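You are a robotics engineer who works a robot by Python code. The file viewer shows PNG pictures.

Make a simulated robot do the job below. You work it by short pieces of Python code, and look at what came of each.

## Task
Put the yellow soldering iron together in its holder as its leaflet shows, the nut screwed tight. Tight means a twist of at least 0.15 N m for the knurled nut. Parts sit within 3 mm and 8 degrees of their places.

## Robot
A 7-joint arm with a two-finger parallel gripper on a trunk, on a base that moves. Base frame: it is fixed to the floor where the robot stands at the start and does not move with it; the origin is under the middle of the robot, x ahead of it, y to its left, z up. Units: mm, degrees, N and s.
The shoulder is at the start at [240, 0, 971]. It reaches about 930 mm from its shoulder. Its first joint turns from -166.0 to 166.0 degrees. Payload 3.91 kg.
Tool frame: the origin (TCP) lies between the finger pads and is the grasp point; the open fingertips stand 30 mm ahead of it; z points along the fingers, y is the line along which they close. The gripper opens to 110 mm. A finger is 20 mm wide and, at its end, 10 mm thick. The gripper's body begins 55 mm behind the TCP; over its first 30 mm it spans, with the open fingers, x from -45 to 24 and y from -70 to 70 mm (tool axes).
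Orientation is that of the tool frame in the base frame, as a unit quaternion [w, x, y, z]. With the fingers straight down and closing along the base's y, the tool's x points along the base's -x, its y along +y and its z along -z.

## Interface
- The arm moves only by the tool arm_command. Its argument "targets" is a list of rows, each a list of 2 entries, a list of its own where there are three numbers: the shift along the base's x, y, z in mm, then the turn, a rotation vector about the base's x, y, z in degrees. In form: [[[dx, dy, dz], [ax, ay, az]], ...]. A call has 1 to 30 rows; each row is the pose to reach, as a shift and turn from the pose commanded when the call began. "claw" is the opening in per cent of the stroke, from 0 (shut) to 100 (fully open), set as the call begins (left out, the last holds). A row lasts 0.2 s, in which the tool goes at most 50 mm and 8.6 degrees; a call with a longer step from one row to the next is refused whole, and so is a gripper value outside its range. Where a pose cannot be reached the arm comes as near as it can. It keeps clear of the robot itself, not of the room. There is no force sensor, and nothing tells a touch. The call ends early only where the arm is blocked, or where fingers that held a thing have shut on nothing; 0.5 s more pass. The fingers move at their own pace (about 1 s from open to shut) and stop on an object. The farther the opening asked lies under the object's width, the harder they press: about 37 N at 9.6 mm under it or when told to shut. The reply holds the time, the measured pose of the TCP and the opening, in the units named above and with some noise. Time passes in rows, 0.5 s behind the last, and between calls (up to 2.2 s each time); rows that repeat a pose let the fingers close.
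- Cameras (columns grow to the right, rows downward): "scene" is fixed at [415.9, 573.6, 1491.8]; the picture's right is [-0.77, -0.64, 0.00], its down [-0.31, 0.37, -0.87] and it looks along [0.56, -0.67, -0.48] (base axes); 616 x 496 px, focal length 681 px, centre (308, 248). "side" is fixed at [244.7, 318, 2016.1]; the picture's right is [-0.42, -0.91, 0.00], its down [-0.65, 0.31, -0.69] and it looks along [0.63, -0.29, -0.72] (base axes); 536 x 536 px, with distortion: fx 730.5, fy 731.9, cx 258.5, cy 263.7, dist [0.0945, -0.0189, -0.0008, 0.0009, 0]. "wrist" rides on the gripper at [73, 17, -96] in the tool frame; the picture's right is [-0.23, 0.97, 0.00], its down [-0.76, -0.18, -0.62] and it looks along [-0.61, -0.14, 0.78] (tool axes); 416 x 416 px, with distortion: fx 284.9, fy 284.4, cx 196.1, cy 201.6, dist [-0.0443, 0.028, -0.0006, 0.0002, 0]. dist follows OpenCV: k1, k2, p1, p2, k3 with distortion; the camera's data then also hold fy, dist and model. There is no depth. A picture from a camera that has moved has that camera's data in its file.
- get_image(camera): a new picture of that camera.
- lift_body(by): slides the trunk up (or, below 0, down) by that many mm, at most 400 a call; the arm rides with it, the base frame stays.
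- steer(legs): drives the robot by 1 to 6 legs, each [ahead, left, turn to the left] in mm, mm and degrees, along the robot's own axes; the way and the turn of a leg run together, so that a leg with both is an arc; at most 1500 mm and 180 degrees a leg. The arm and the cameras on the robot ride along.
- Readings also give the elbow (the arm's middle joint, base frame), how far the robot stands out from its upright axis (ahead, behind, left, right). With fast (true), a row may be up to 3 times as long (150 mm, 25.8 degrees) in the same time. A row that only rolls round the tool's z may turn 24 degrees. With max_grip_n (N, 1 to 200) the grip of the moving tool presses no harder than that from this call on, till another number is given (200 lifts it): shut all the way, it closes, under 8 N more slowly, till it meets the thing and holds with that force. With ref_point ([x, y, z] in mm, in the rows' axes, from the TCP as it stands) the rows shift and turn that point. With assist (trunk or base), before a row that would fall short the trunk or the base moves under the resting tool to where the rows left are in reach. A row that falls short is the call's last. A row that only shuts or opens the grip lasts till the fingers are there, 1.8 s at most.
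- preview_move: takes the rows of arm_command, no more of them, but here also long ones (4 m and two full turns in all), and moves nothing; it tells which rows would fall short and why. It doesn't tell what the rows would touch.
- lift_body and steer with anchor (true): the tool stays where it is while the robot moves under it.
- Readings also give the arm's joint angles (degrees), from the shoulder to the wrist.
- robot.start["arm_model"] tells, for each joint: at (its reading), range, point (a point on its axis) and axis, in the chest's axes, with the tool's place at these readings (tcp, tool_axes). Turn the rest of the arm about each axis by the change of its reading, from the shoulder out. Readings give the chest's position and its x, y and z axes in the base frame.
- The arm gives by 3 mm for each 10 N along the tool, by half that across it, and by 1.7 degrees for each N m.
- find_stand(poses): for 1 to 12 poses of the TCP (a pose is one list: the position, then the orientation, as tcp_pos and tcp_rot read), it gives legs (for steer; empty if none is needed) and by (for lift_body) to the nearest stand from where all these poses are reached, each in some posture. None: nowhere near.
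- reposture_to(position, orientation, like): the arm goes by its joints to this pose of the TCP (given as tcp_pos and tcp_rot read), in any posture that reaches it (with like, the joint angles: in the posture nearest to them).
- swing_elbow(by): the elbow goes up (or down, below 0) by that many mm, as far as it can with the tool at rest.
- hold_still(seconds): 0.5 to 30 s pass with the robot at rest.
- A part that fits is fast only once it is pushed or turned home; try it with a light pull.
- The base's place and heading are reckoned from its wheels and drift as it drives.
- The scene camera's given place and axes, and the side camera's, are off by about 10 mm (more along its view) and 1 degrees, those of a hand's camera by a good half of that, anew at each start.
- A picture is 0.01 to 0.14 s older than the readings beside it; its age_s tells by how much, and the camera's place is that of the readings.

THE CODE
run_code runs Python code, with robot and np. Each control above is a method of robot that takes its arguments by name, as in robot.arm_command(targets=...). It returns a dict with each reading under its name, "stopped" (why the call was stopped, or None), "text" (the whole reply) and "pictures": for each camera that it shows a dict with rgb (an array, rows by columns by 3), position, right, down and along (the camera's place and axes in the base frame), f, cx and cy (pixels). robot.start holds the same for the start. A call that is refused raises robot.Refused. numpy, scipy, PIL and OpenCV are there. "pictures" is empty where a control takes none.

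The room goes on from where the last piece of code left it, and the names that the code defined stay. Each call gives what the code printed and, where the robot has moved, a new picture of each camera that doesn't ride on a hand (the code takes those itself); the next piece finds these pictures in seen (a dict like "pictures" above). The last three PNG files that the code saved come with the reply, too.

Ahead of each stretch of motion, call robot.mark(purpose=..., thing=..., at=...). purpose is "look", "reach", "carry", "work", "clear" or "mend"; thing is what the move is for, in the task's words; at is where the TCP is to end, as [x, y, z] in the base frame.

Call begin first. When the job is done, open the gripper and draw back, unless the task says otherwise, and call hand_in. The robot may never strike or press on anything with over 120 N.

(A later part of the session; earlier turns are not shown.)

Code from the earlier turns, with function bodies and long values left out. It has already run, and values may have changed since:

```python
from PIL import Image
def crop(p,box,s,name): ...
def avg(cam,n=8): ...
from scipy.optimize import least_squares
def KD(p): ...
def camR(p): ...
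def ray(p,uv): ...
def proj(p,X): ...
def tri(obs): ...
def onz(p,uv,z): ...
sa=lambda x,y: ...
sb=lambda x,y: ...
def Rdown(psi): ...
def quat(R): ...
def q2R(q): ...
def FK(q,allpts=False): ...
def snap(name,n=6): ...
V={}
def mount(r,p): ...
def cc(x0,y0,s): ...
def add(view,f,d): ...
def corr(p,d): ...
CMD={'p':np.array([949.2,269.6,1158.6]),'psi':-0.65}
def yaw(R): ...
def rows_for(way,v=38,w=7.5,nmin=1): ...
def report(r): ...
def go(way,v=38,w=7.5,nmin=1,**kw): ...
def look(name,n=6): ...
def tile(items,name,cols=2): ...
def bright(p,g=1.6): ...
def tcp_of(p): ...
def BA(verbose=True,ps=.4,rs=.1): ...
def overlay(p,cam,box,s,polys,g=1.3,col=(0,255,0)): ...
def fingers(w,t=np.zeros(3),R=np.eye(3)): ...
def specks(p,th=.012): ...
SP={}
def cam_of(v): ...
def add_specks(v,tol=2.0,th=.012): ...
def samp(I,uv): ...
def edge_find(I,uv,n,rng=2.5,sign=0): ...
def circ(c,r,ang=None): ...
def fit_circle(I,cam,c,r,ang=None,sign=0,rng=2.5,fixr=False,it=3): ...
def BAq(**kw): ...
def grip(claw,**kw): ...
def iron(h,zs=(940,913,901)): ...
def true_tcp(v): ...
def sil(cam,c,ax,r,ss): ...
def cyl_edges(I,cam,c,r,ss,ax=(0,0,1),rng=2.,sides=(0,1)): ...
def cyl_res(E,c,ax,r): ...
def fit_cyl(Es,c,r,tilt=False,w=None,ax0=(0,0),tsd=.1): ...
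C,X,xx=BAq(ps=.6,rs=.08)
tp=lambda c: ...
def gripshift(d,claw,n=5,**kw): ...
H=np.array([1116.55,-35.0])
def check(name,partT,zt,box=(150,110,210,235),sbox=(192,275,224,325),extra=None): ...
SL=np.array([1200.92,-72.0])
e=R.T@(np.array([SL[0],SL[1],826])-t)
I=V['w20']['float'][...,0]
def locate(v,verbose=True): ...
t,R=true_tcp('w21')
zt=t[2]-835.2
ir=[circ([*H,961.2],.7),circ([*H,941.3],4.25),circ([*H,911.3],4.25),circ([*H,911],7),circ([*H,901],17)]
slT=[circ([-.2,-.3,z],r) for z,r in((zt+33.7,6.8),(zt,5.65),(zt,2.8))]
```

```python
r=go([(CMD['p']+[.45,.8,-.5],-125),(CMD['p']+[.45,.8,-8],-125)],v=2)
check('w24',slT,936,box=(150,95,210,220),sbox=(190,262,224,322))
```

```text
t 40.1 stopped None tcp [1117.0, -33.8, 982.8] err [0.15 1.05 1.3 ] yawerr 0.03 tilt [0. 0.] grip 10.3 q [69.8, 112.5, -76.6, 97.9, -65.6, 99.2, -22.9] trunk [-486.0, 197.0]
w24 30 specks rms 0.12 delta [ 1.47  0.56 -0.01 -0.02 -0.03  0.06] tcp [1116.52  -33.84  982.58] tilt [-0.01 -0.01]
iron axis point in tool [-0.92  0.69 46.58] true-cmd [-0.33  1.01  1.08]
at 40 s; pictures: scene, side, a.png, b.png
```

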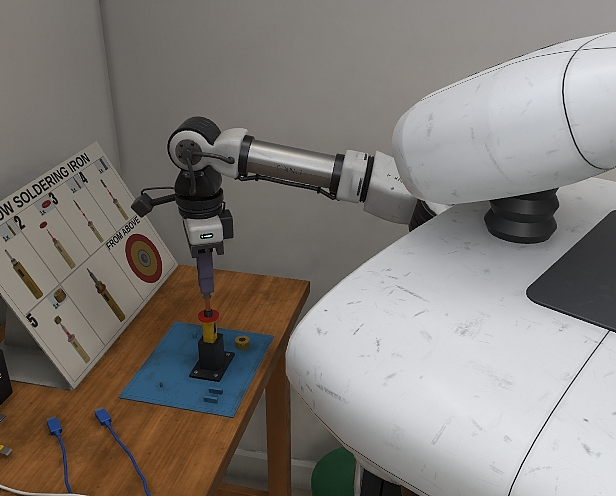

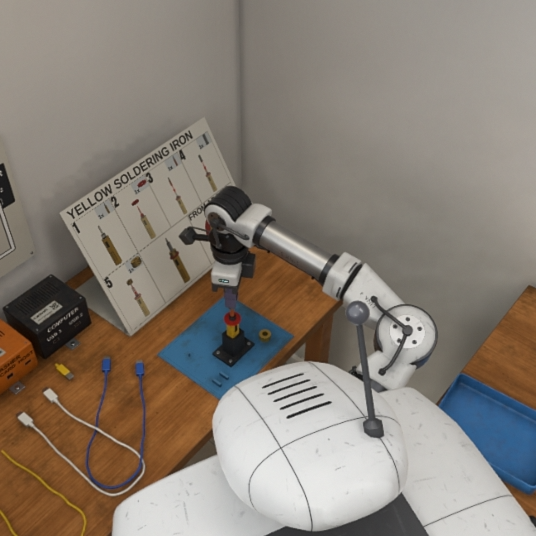

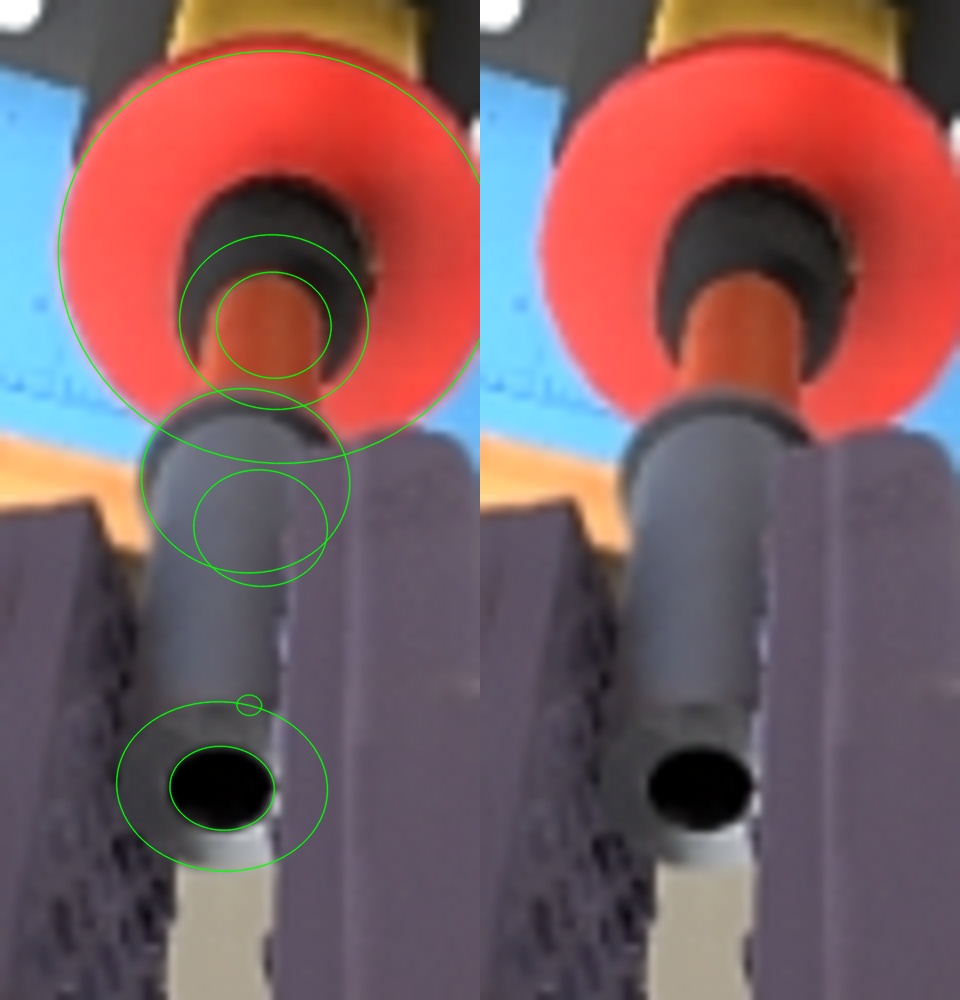

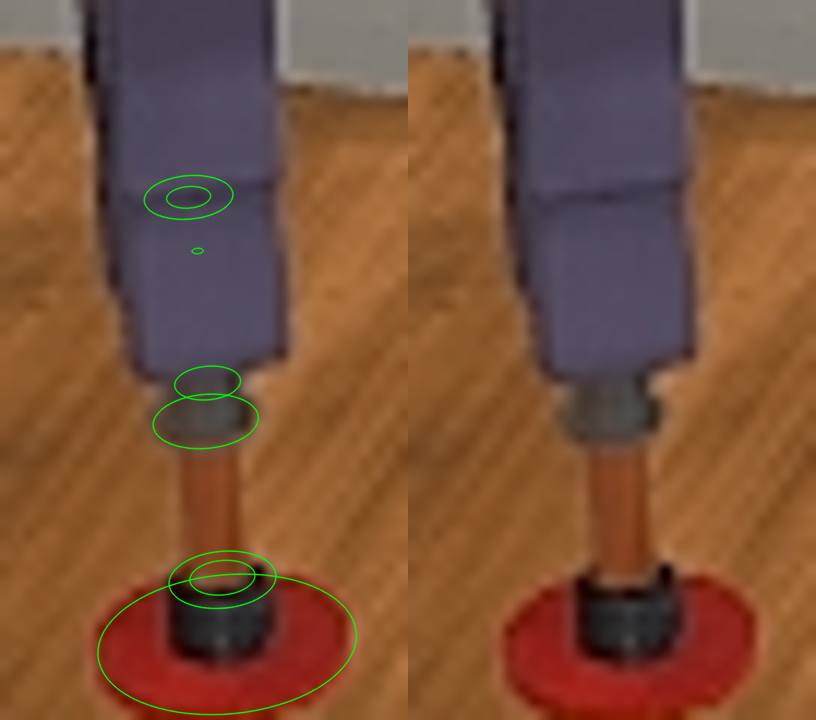

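```python
b=CMD['p']+[.15,-.6,0]
r=go([([b[0],b[1],978],-125),([b[0],b[1],955.5],-125)],v=4)
check('w25',slT,912,box=(150,110,210,235),sbox=(190,270,224,330))
```

```text
t 41.9 stopped None tcp [1117.3, -34.6, 958.1] err [0.3  0.85 2.6 ] yawerr 0.03 tilt [0. 0.] grip 10.3 q [70.0, 110.7, -78.4, 99.9, -67.4, 97.2, -22.4] trunk [-486.0, 197.0]
w25 33 specks rms 0.13 delta [-0.07  0.34 -0.46  0.    0.01  0.05] tcp [1117.48  -34.46  957.79] tilt [ 0.02 -0.05]
iron axis point in tool [-0.95 -0.49 45.79] true-cmd [0.48 0.99 2.29]
at 42 s; pictures: scene, side, a.png, b.png
```

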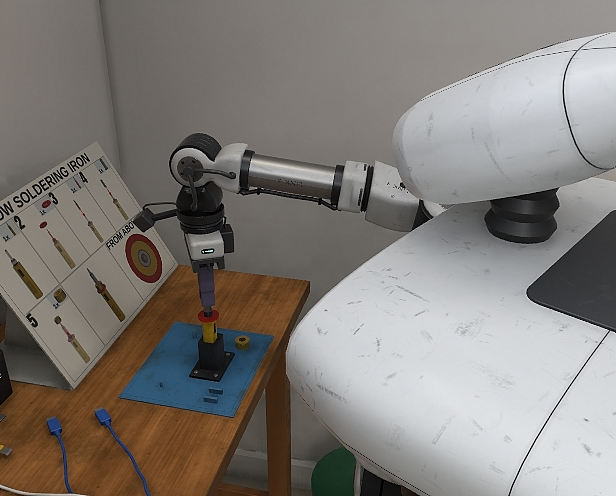

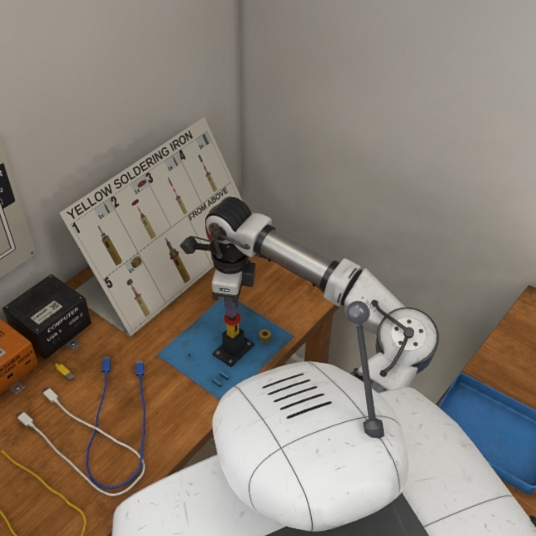

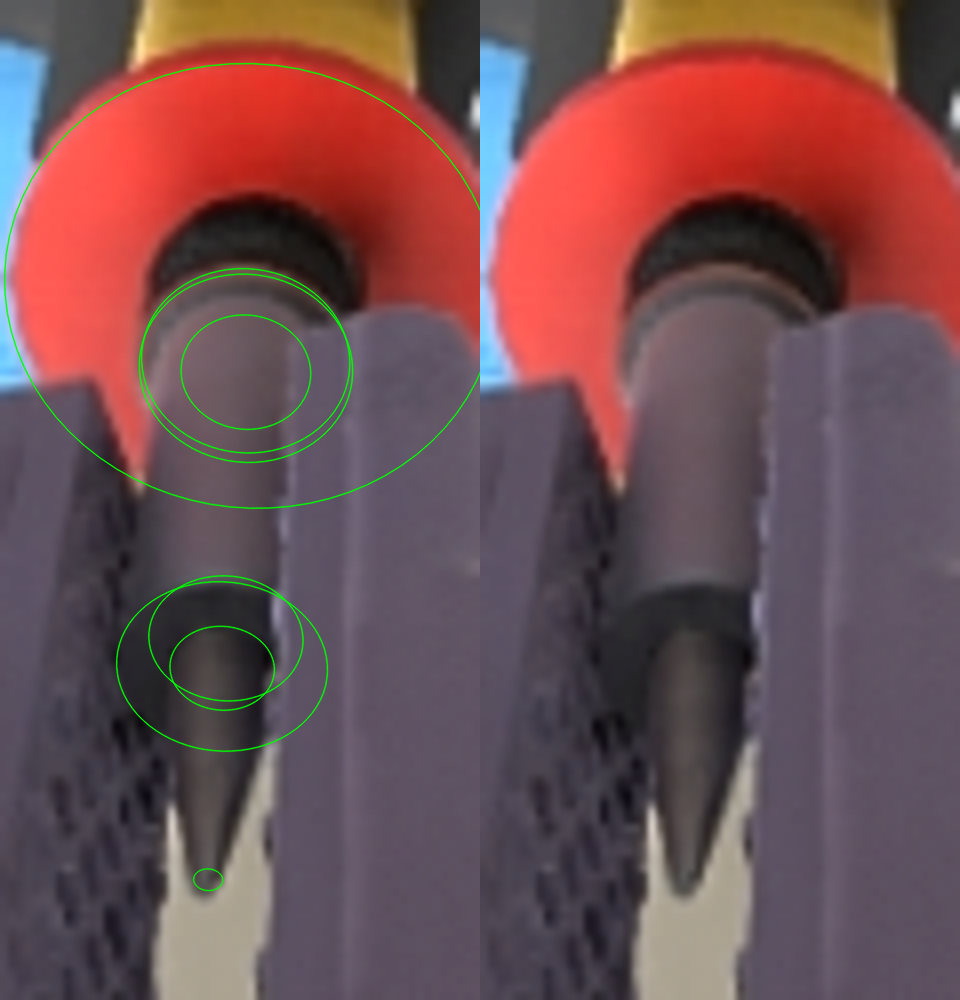

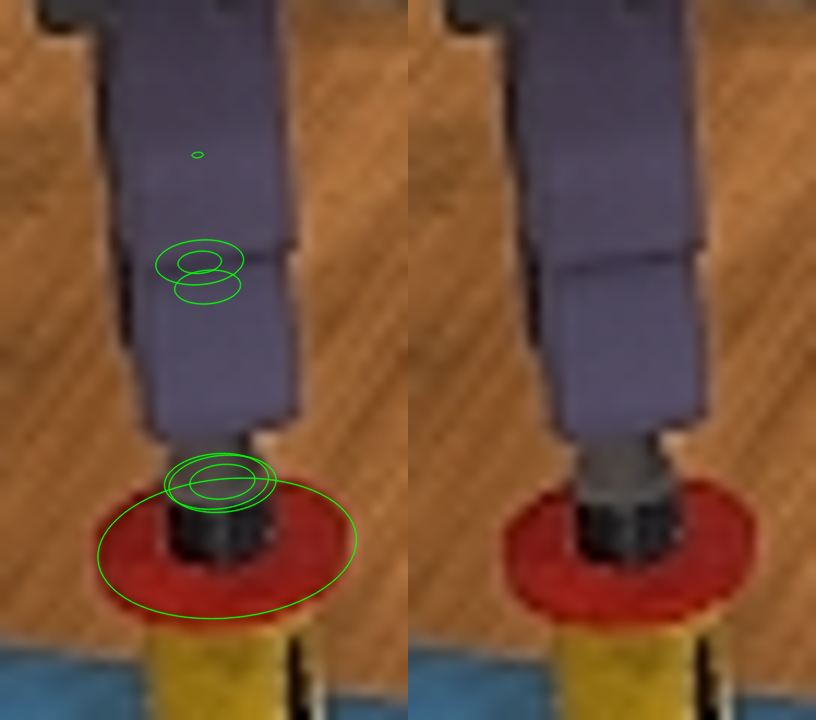

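```python
for v in('w6','w9','w13','w19','w25'):
    I=V[v]['float'][...,0]
    try: print(v,fit_circle(I,C[v],X['nuttop'],12.3,sign=-1,rng=2),fit_circle(I,C[v],X['nuttop'],6.,sign=1,rng=2))
    except Exception as e: print(v,e)
robot.mark(purpose='clear',thing='steel sleeve',at=[1117,-35,1003])
r=grip(35)
robot.mark(purpose='reach',thing='knurled nut',at=[1118,-107,835])
r=go([([1117,-35.5,996],-125),([1117,-48,1006],-124),([1118,-96,1000],-122),([1118,-107.7,970],-122),([1118,-107.7,860],-122)],v=30)
p=look('w26');locate('w26')
I=p['float'][...,0];print(fit_circle(I,C['w26'],X['nuttop'],12.3,sign=-1,rng=2),fit_circle(I,C['w26'],X['nuttop'],6.,sign=1,rng=2))
crop(bright(p,1.3),(0,0,416,416),2.5,'c.png')
V['S26']=avg('scene',6);V['D26']=avg('side',6)
tile([(bright(V['S26'],1.4),(170,250,280,370),5),(bright(V['D26'],1.4),(195,240,305,360),5)],'b.png')
```

```text
w6 (array([1117.65, -107.19,  815.19]), np.float64(12.456958840488001), 0.15453380542783396) (array([1117.66, -107.26,  815.19]), np.float64(5.741396871404108), 0.0978345877477269)
w9 (array([1118.03, -107.23,  815.19]), np.float64(12.272213223567308), 0.2750803025407381) (array([1117.82, -107.23,  815.19]), np.float64(5.713071545080075), 0.11408566459058993)
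w13 (array([1117.87, -107.13,  815.19]), np.float64(12.33669010731896), 0.16215566505218015) (array([1117.84, -107.15,  815.19]), np.float64(5.665186464316727), 0.10324834289361594)
w19 (array([1118.06, -107.12,  815.19]), np.float64(12.29268854312586), 0.283455647539216) (array([1118.1 , -107.15,  815.19]), np.float64(5.681777059101654), 0.13353683461688112)
w25 (array([1117.77, -107.15,  815.19]), np.float64(12.428662289204016), 0.17934313486207) (array([1117.72, -107.19,  815.19]), np.float64(5.692273819084709), 0.08054252473225229)
t 42.7 stopped None tcp [1117.7, -33.7, 955.5] err [0.7  1.75 0.  ] yawerr 0.03 tilt [0. 0.] grip 38.2 q [70.1, 110.6, -78.5, 100.1, -67.6, 97.0, -22.3] trunk [-486.0, 197.0]
t 45.1 stopped None tcp [1117.2, -106.6, 860.4] err [-0.8  1.1  0.4] yawerr -0.00 tilt [0.2  0.11] grip 38.2 q [75.4, 102.3, -86.3, 100.6, -77.2, 91.2, -32.9] trunk [-486.0, 197.0]
w26 14 specks rms 0.14 delta [-1.5  -0.13 -1.08  0.03  0.02  0.03] tcp [1117.69 -106.39  860.72] tilt [0.17 0.1 ]
(array([1117.86, -107.29,  815.19]), np.float64(12.332869305731533), 0.16240852712677806) (array([1117.86, -107.34,  815.19]), np.float64(5.784132292742397), 0.06226391698593474)
at 45 s; pictures: scene, side, c.png, b.png
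```

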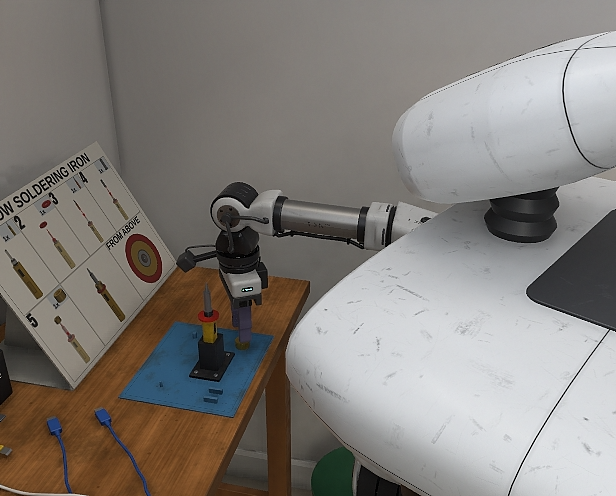

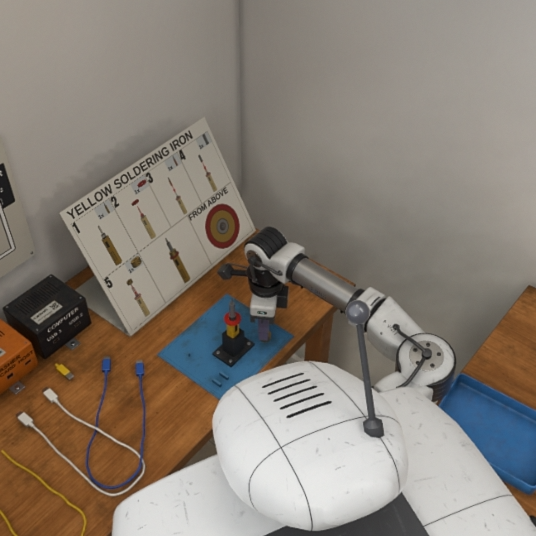

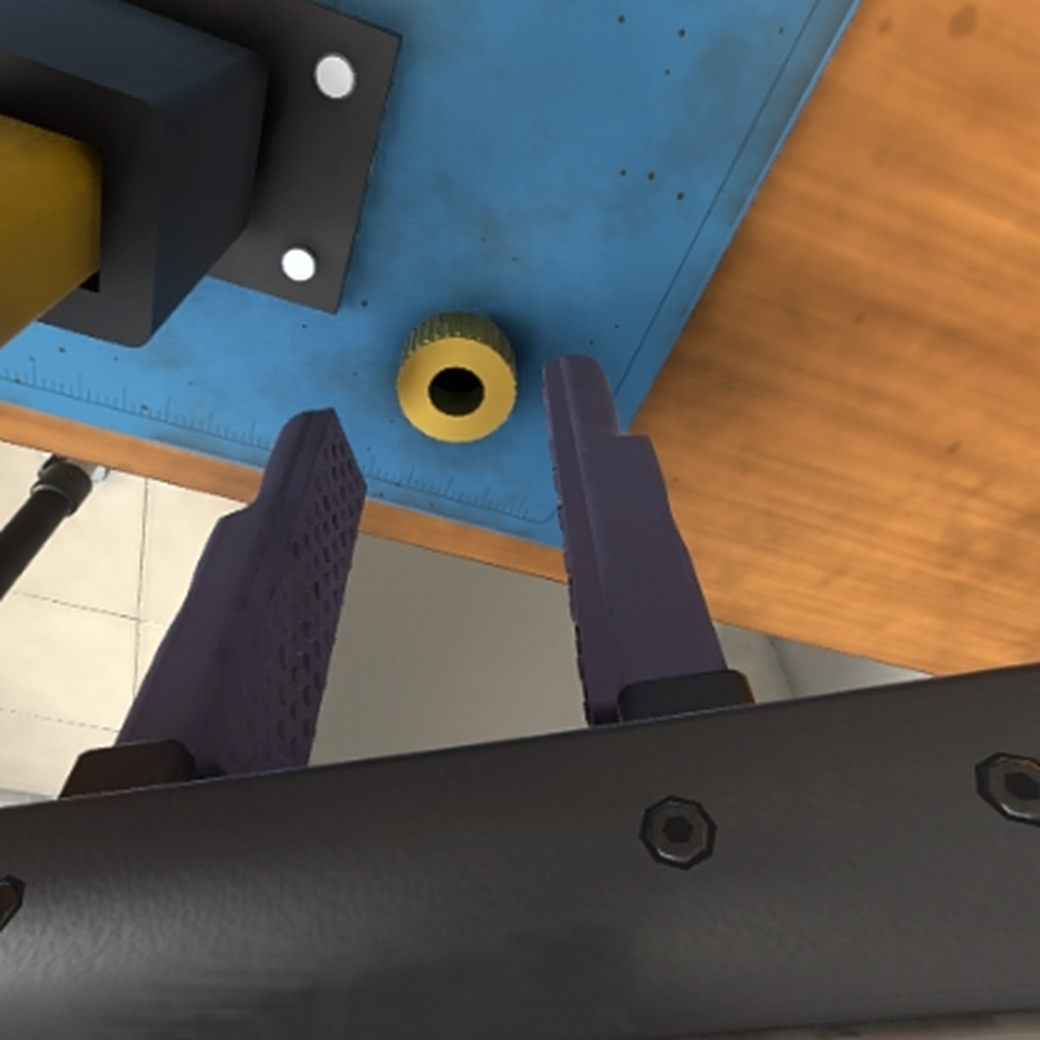

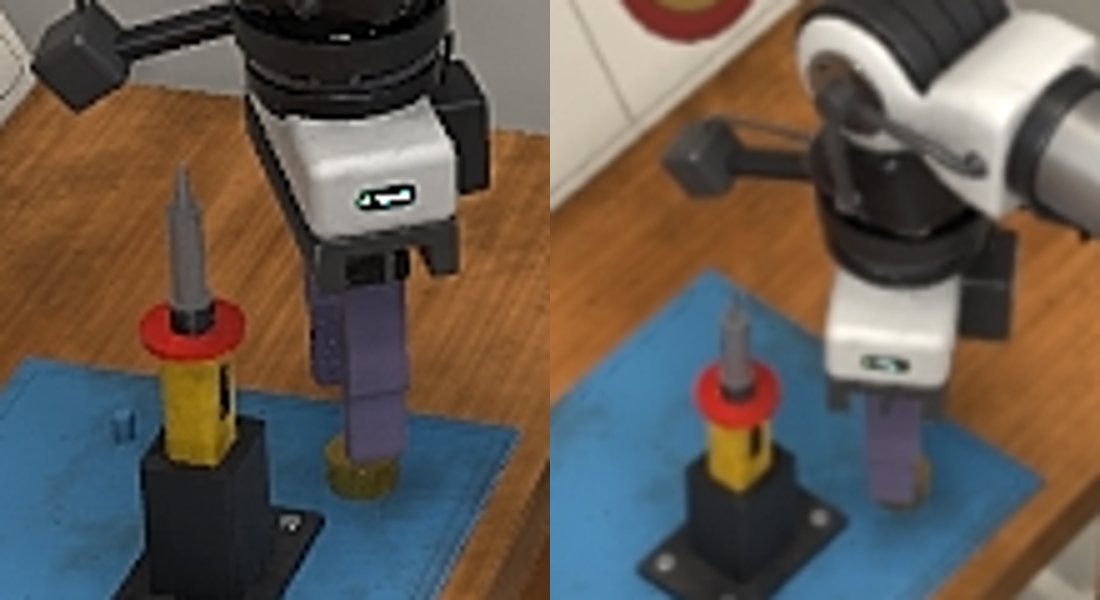

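```python
NUT=np.array([1117.85,-107.25])
r=go([([1117.9,-108.2,834.3],-122)],v=10)
p=look('w27');locate('w27')
t,R=true_tcp('w27');e=R.T@(np.array([*NUT,810])-t);print('nut in tool',e)
I=p['float'][...,0];print(fit_circle(I,C['w27'],[*NUT,815.2],5.8,sign=1,rng=2))
if np.hypot(*e[:2])<2:
    d=R@np.array([e[0],e[1]+.2,0]);d[2]=0
    r=gripshift(d*.7,0,n=4,max_grip_n=18)
    p=look('w28');locate('w28')
    t,R=true_tcp('w28');print('nut top in tool',R.T@(np.array([*NUT,815.2])-t));zn=t[2]-815.2
    I=p['float'][...,0];print(fit_circle(I,C['T'],[0,0,zn],5.8,sign=1,rng=2))
    nt=[circ([*NUT,z],r) for z,r in((801.5,12.5),(815.2,12.5),(815.2,5.85))]
    Image.fromarray(np.hstack([overlay(V['w27'],C['w27'],(140,120,220,210),8,nt,1.5),overlay(p,C['w28'],(140,120,220,210),8,nt,1.5)])).save('a.png')
```

```text
t 46.2 stopped None tcp [1118.9, -107.5, 835.3] err [1.  0.7 1. ] yawerr -0.00 tilt [0.2  0.11] grip 38.2 q [75.4, 100.5, -88.5, 101.2, -79.4, 89.3, -32.8] trunk [-486.0, 197.0]
w27 9 specks rms 0.16 delta [-0.12  0.31 -0.82 -0.    0.01  0.01] tcp [1118.54 -107.61  835.37] tilt [0.18 0.1 ]
nut in tool [-0.14 -0.82 25.37]
(array([1117.81, -107.28,  815.2 ]), np.float64(5.792111841230213), 0.053669433282733464)
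t 48.0 stopped None tcp [1118.9, -106.8, 836.0] err [1.42 1.25 1.7 ] yawerr -0.00 tilt [0.2  0.11] grip 24.0 q [75.4, 100.6, -88.5, 101.4, -79.4, 89.2, -32.6] trunk [-486.0, 197.0]
w28 10 specks rms 0.17 delta [-0.05  0.5  -0.38 -0.03  0.11 -0.05] tcp [1118.03 -107.01  835.45] tilt [0.17 0.01]
nut top in tool [-0.33 -0.08 20.24]
(array([-0.58, -0.22, 20.25]), np.float64(5.82081109269353), 0.06863839467041431)
at 48 s; pictures: scene, side, a.png
```

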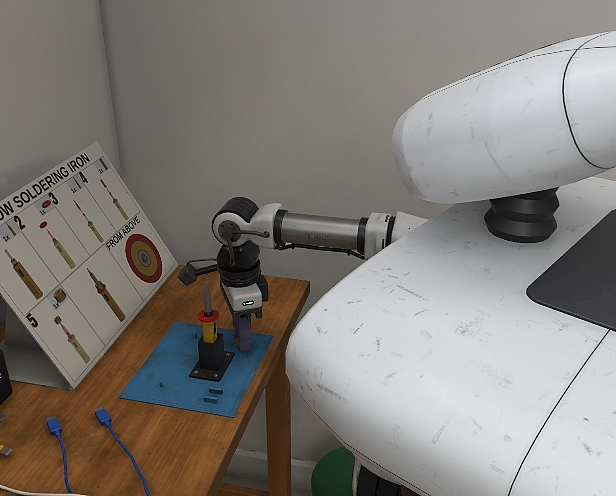

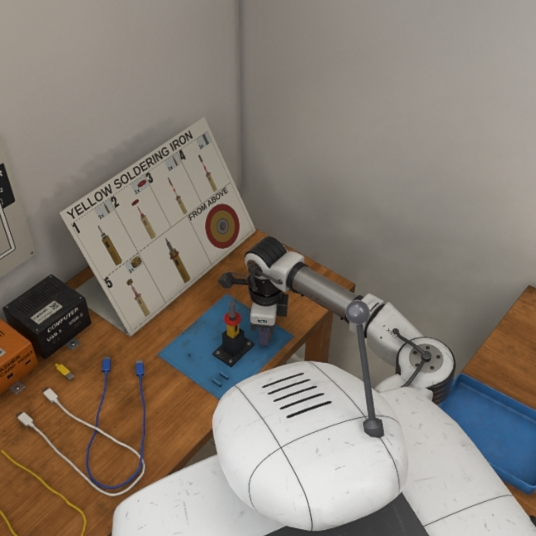

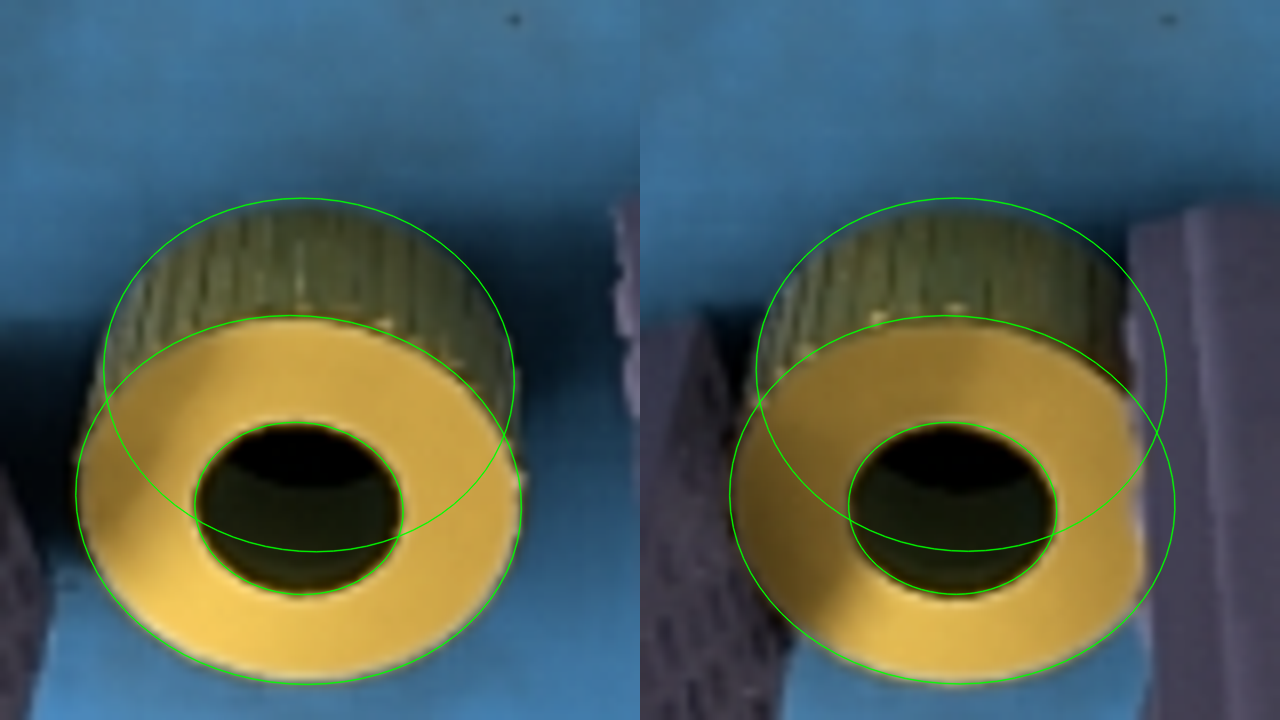

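```python
nutc=np.array([-.55,-.22])
nutT=[circ([*nutc,z],r) for z,r in((zn+13.2,12.4),(zn,12.4),(zn,5.85))]
ir=[circ([*H,961.2],.7),circ([*H,945],5.65),circ([*H,911.3],6.8),circ([*H,901],17)]
def tcp_for(psi,off=(0.3,0.6)): return H-(Rdown(psi)@np.r_[nutc,0])[:2]-off
b=tcp_for(8);print(b)
way=[([1117.5,-108.2,925],-122),([1117.3,-92,985],-75),([1116.5,-62,1006],-32),([*b,1002],8)]
pr=robot.preview_move(targets=rows_for(way,28,7.8));print(pr['text'])
if 'every row' in pr['text']:
    robot.mark(purpose='carry',thing='knurled nut',at=[1116,-35,944])
    r=go(way,v=28,w=7.8);print([l for l in r['text'].splitlines() if 'allow' in l])
    check('w29',nutT,961,box=(140,85,220,210),sbox=(188,258,228,328))
    crop(V['w29'],(0,0,416,416),2.5,'c.png')
```

```text
[1115.67  -35.46]
every row is in reach
t 52.7 stopped None tcp [1116.3, -33.7, 1002.2] err [0.63 1.76 0.2 ] yawerr 0.15 tilt [0.22 0.13] grip 24.0 q [67.4, 107.2, -69.5, 96.1, -69.9, 107.3, -153.9] trunk [-486.0, 197.0]
["joints allow a turn about the tool's z of: [100.0, -20.0]"]
w29 26 specks rms 0.13 delta [ 0.86 -0.68 -0.28  0.01  0.08  0.1 ] tcp [1115.    -34.25 1002.74] tilt [0.21 0.1 ]
iron axis point in tool [-1.27 -1.02 41.75] true-cmd [-0.68  1.21  0.74]
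at 53 s; pictures: scene, side, a.png, b.png, c.png
```

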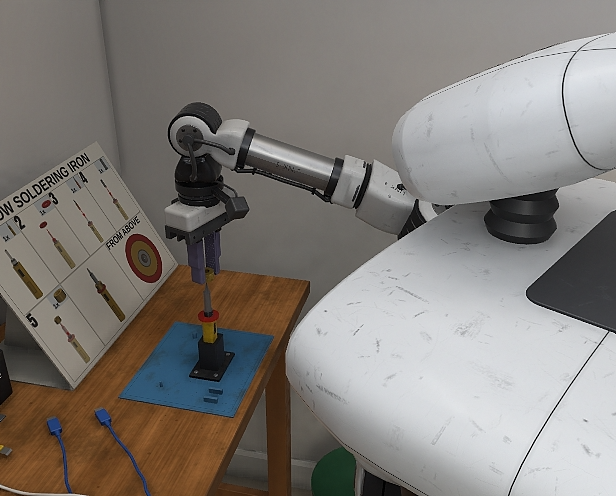

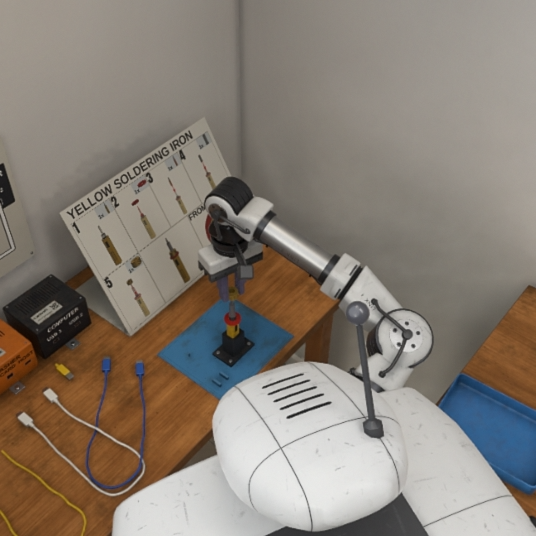

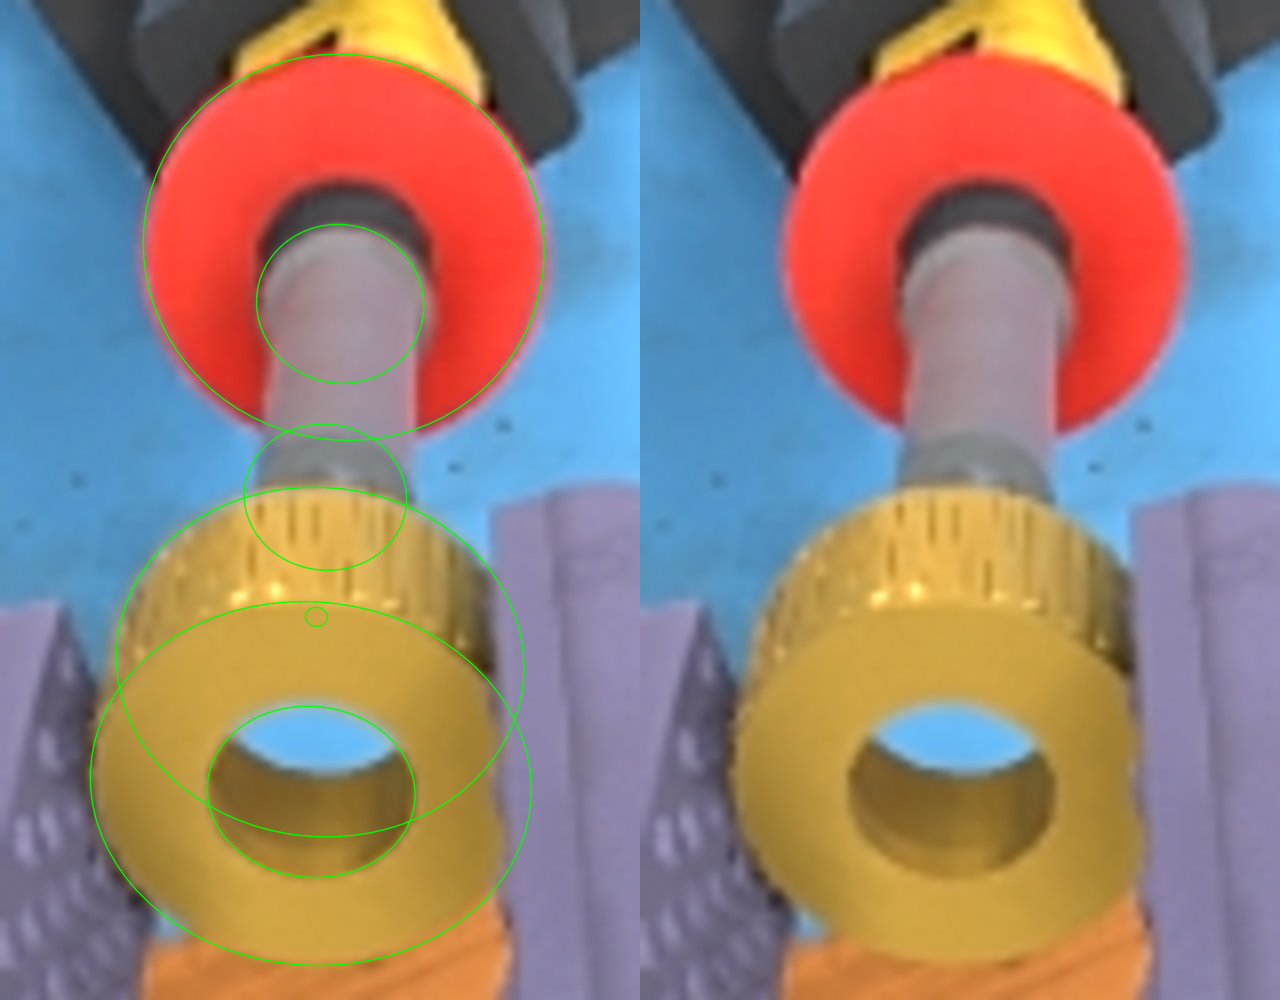

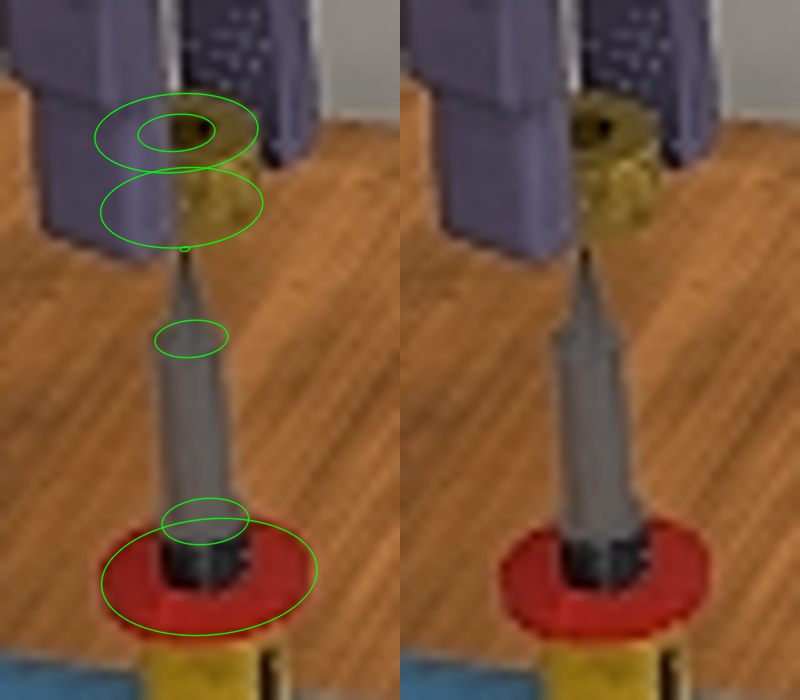

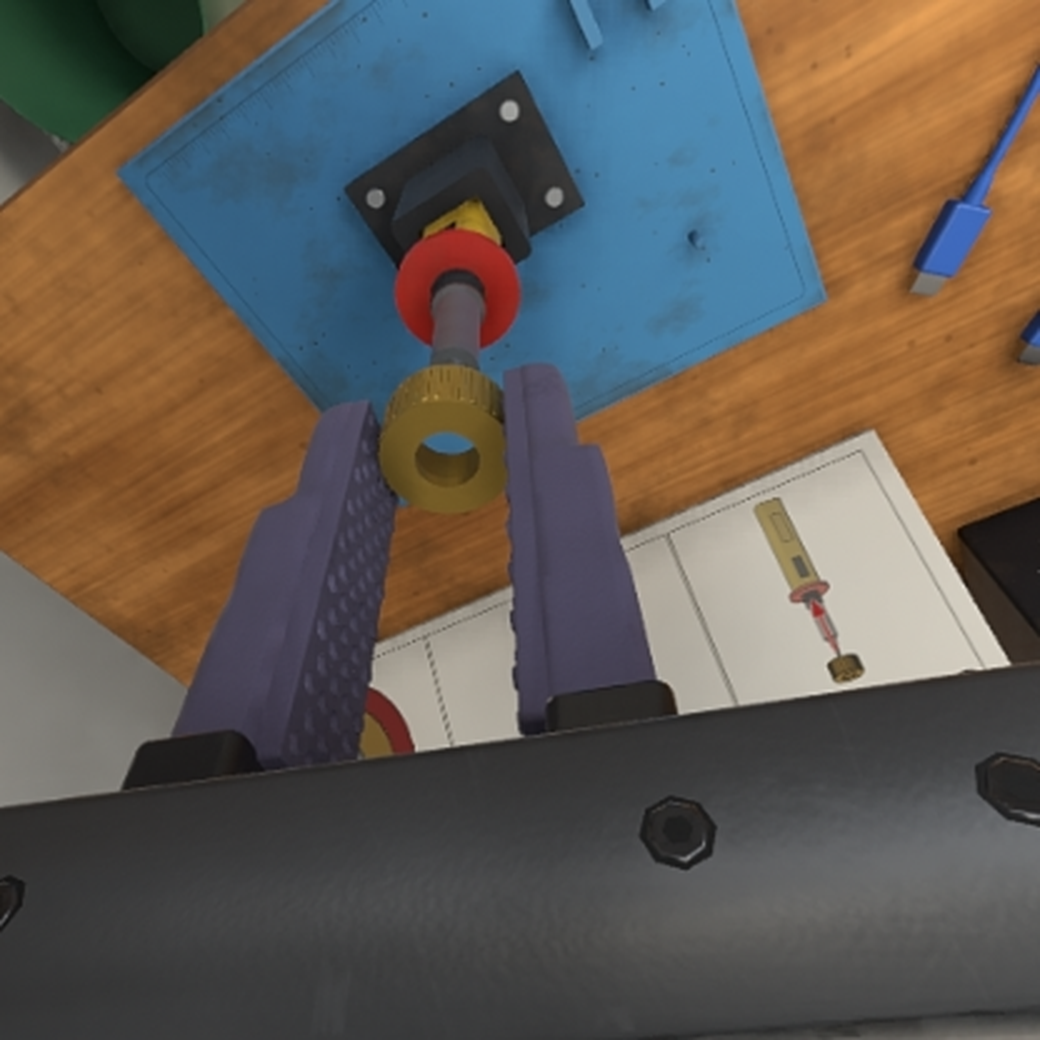

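```python
c0=np.array([*H,942.])
Es=[cyl_edges(V['w29']['float'],C['w29'],c0+[0,.6,0],5.65,np.linspace(-22,1,40)),cyl_edges(V['S29']['float'],C['S'],c0,5.65,np.linspace(-22,1,40)),cyl_edges(V['S26']['float'],C['S'],c0,5.65,np.linspace(-22,1,40))]
fit_cyl(Es,c0,5.65,True,w=[1,.7,.7]);fit_cyl(Es,c0,5.65,False,w=[1,.7,.7])
print(fit_circle(V['w29']['float'][...,0]-V['w29']['float'][...,2],C['w29'],[*H,901],17,sign=-1))
print(fit_circle(V['w22']['float'][...,0]-V['w22']['float'][...,2],C['w22'],[*H,901],17,sign=-1))
print(fit_circle(V['w29']['float'],C['T'],[*nutc,zn],5.85,rng=1.5))
rows=[[[0,0,-30],[0,0,0]],[[0,0,-58],[0,0,0]]]+[[[0,0,-58],[0,0,-a]] for a in range(20,321,20)]
try: print(robot.preview_move(targets=rows)['text'])
except Exception as e: print(e)
```

```text
centre [1116.2   -34.41  942.  ] tilt [-2.4   0.15] radii [5.62 5.35 5.43] mean res [-0.04 -0.05  0.08] sd [0.22 0.25 0.16]
 centre [1116.65  -34.43  942.  ] tilt [-0. -0.] radii [5.62 5.32 5.45] mean res [-0.04 -0.11  0.07] sd [0.2  0.27 0.27]
(array([1117.18,  -34.97,  901.  ]), np.float64(17.172469459912264), 0.164644688774811)
(array([1117.29,  -35.21,  901.  ]), np.float64(17.052782303689792), 0.16698610558665108)
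(array([-0.53, -0.22, 20.25]), np.float64(5.912351880340853), 0.08611050756288266)
every row is in reach
at 53 s; pictures: scene, side
```

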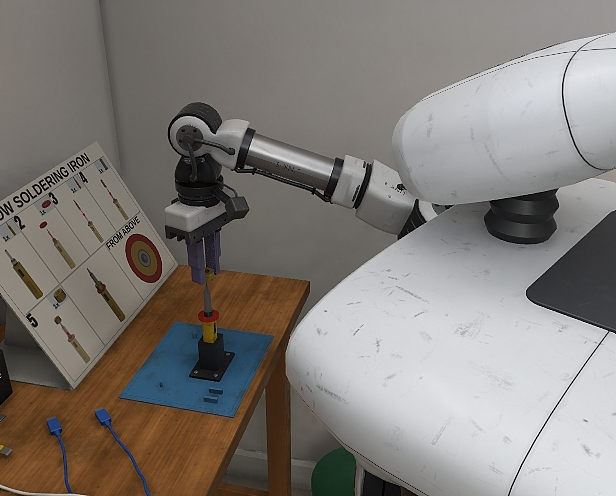

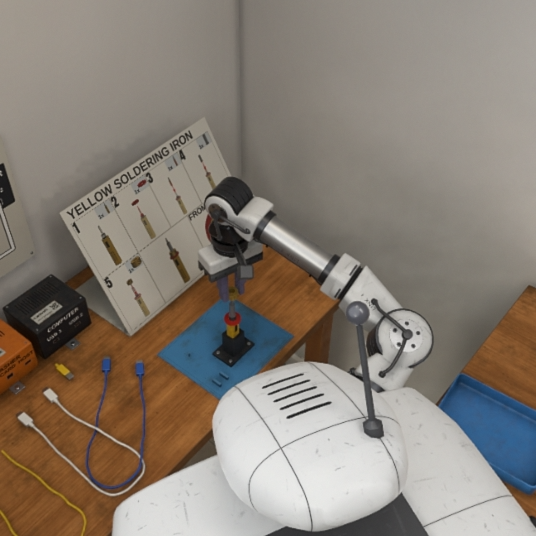

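```python
HS=np.array([1116.95,-34.45])
ir=[circ([*HS,961.2],.7),circ([*HS,945],5.65),circ([*HS,911.3],6.8),circ([1117.2,-35.1,901],17)]
r=go([([1116.3,-35.0,996],8),([1116.3,-35.0,970.5],8)],v=5)
check('w30',nutT,945,box=(140,105,220,230),sbox=(188,258,228,328))
def nutpos(v):
    t,R=true_tcp(v);return t+R@np.r_[nutc,zn]
print('nut top',nutpos('w30'))
```

```text
t 54.8 stopped None tcp [1115.9, -35.0, 972.0] err [-0.4  0.   1.5] yawerr -0.09 tilt [0.23 0.02] grip 24.0 q [68.1, 104.7, -71.5, 99.0, -72.1, 105.0, -152.8] trunk [-486.0, 197.0]
w30 24 specks rms 0.17 delta [ 0.07 -0.86 -1.42  0.07 -0.04  0.05] tcp [1115.27  -33.88  971.84] tilt [0.21 0.04]
iron axis point in tool [-1.01 -1.29 26.84] true-cmd [-1.03  1.12  1.34]
nut top [1115.92  -34.01  951.59]
at 55 s; pictures: scene, side, a.png, b.png
```

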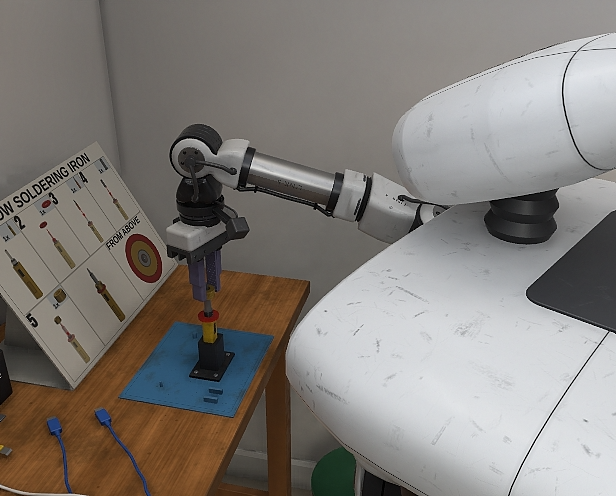

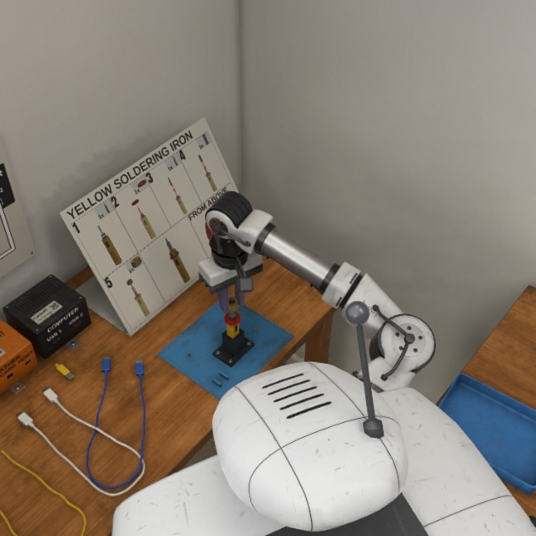

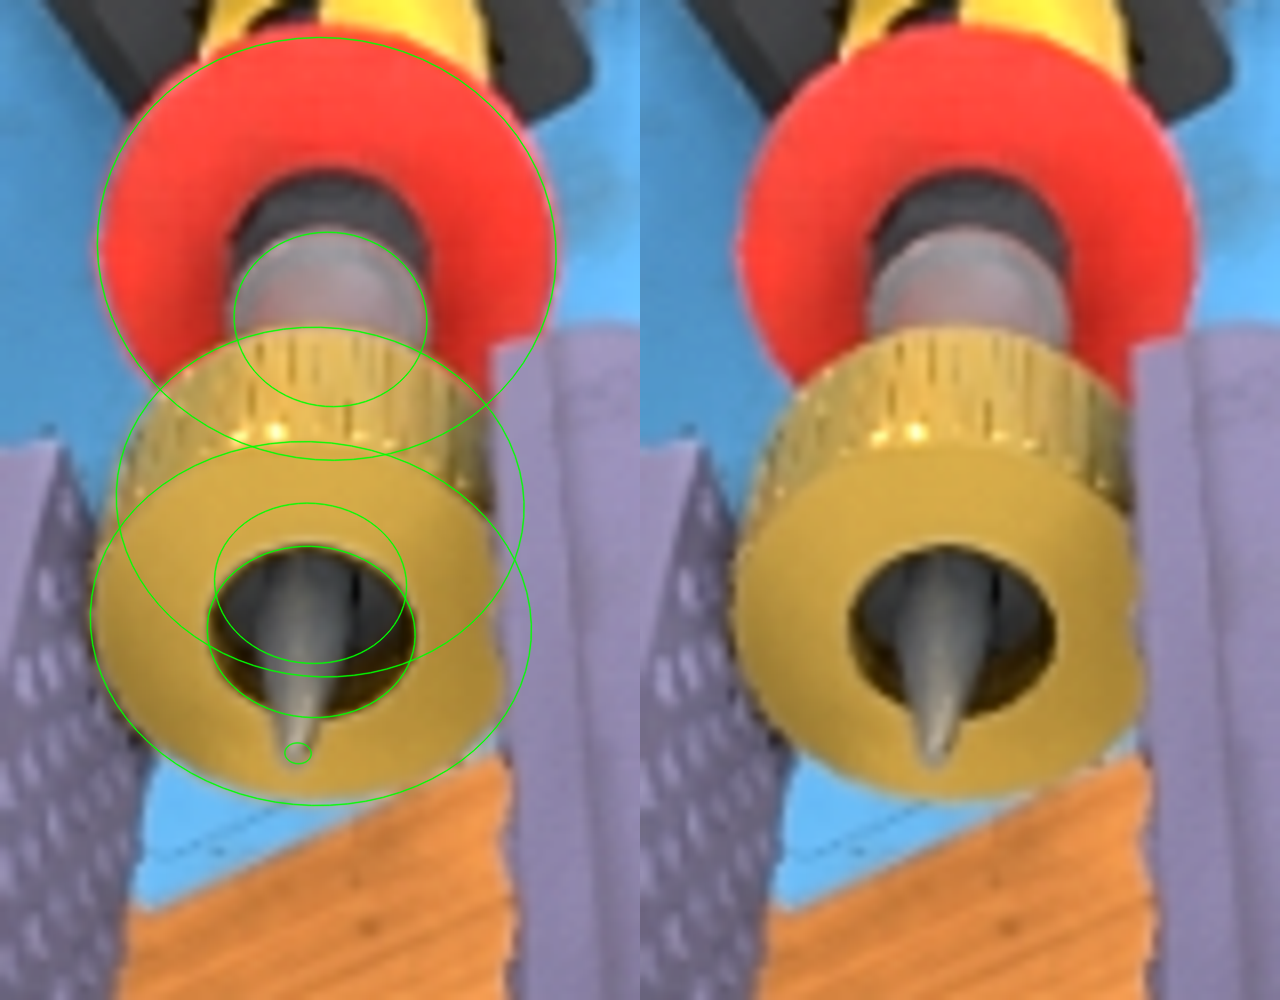

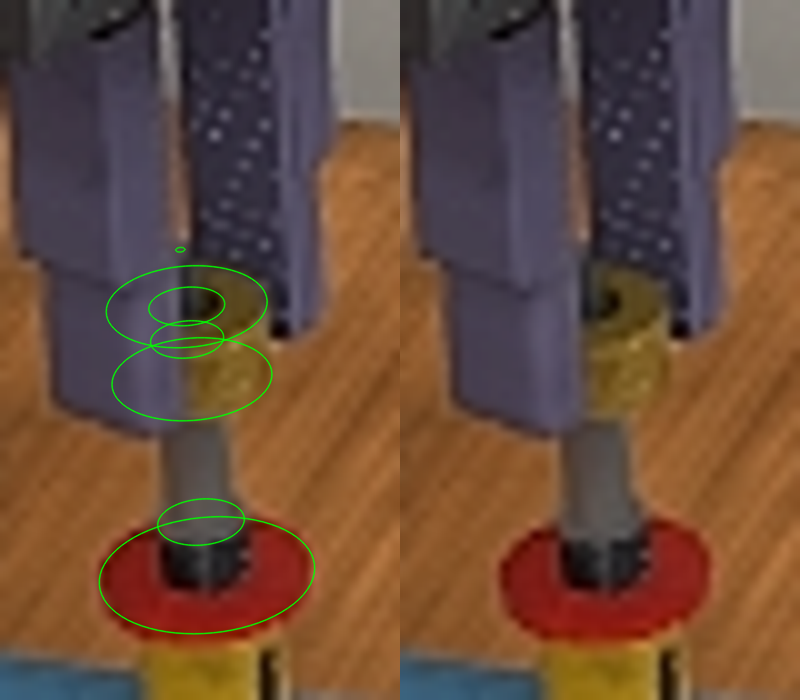

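```python
r=go([(CMD['p']+[.85,-.4,-1.2],8)],v=1,nmin=2)
check('w31',nutT,945,box=(140,105,220,230),sbox=(188,258,228,328))
print('nut top',nutpos('w31'))
```

```text
t 55.4 stopped None tcp [1117.9, -35.0, 970.8] err [0.75 0.4  1.5 ] yawerr -0.09 tilt [0.23 0.02] grip 24.0 q [68.1, 104.6, -71.7, 98.9, -72.2, 105.0, -153.1] trunk [-486.0, 197.0]
w31 25 specks rms 0.17 delta [-0.71 -0.17 -0.9   0.04 -0.02 -0.03] tcp [1116.05  -34.76  970.56] tilt [0.2  0.05]
iron axis point in tool [-0.37 -0.32 25.56] true-cmd [-1.1   0.64  1.26]
nut top [1116.7   -34.88  950.31]
at 55 s; pictures: scene, side, a.png, b.png
```

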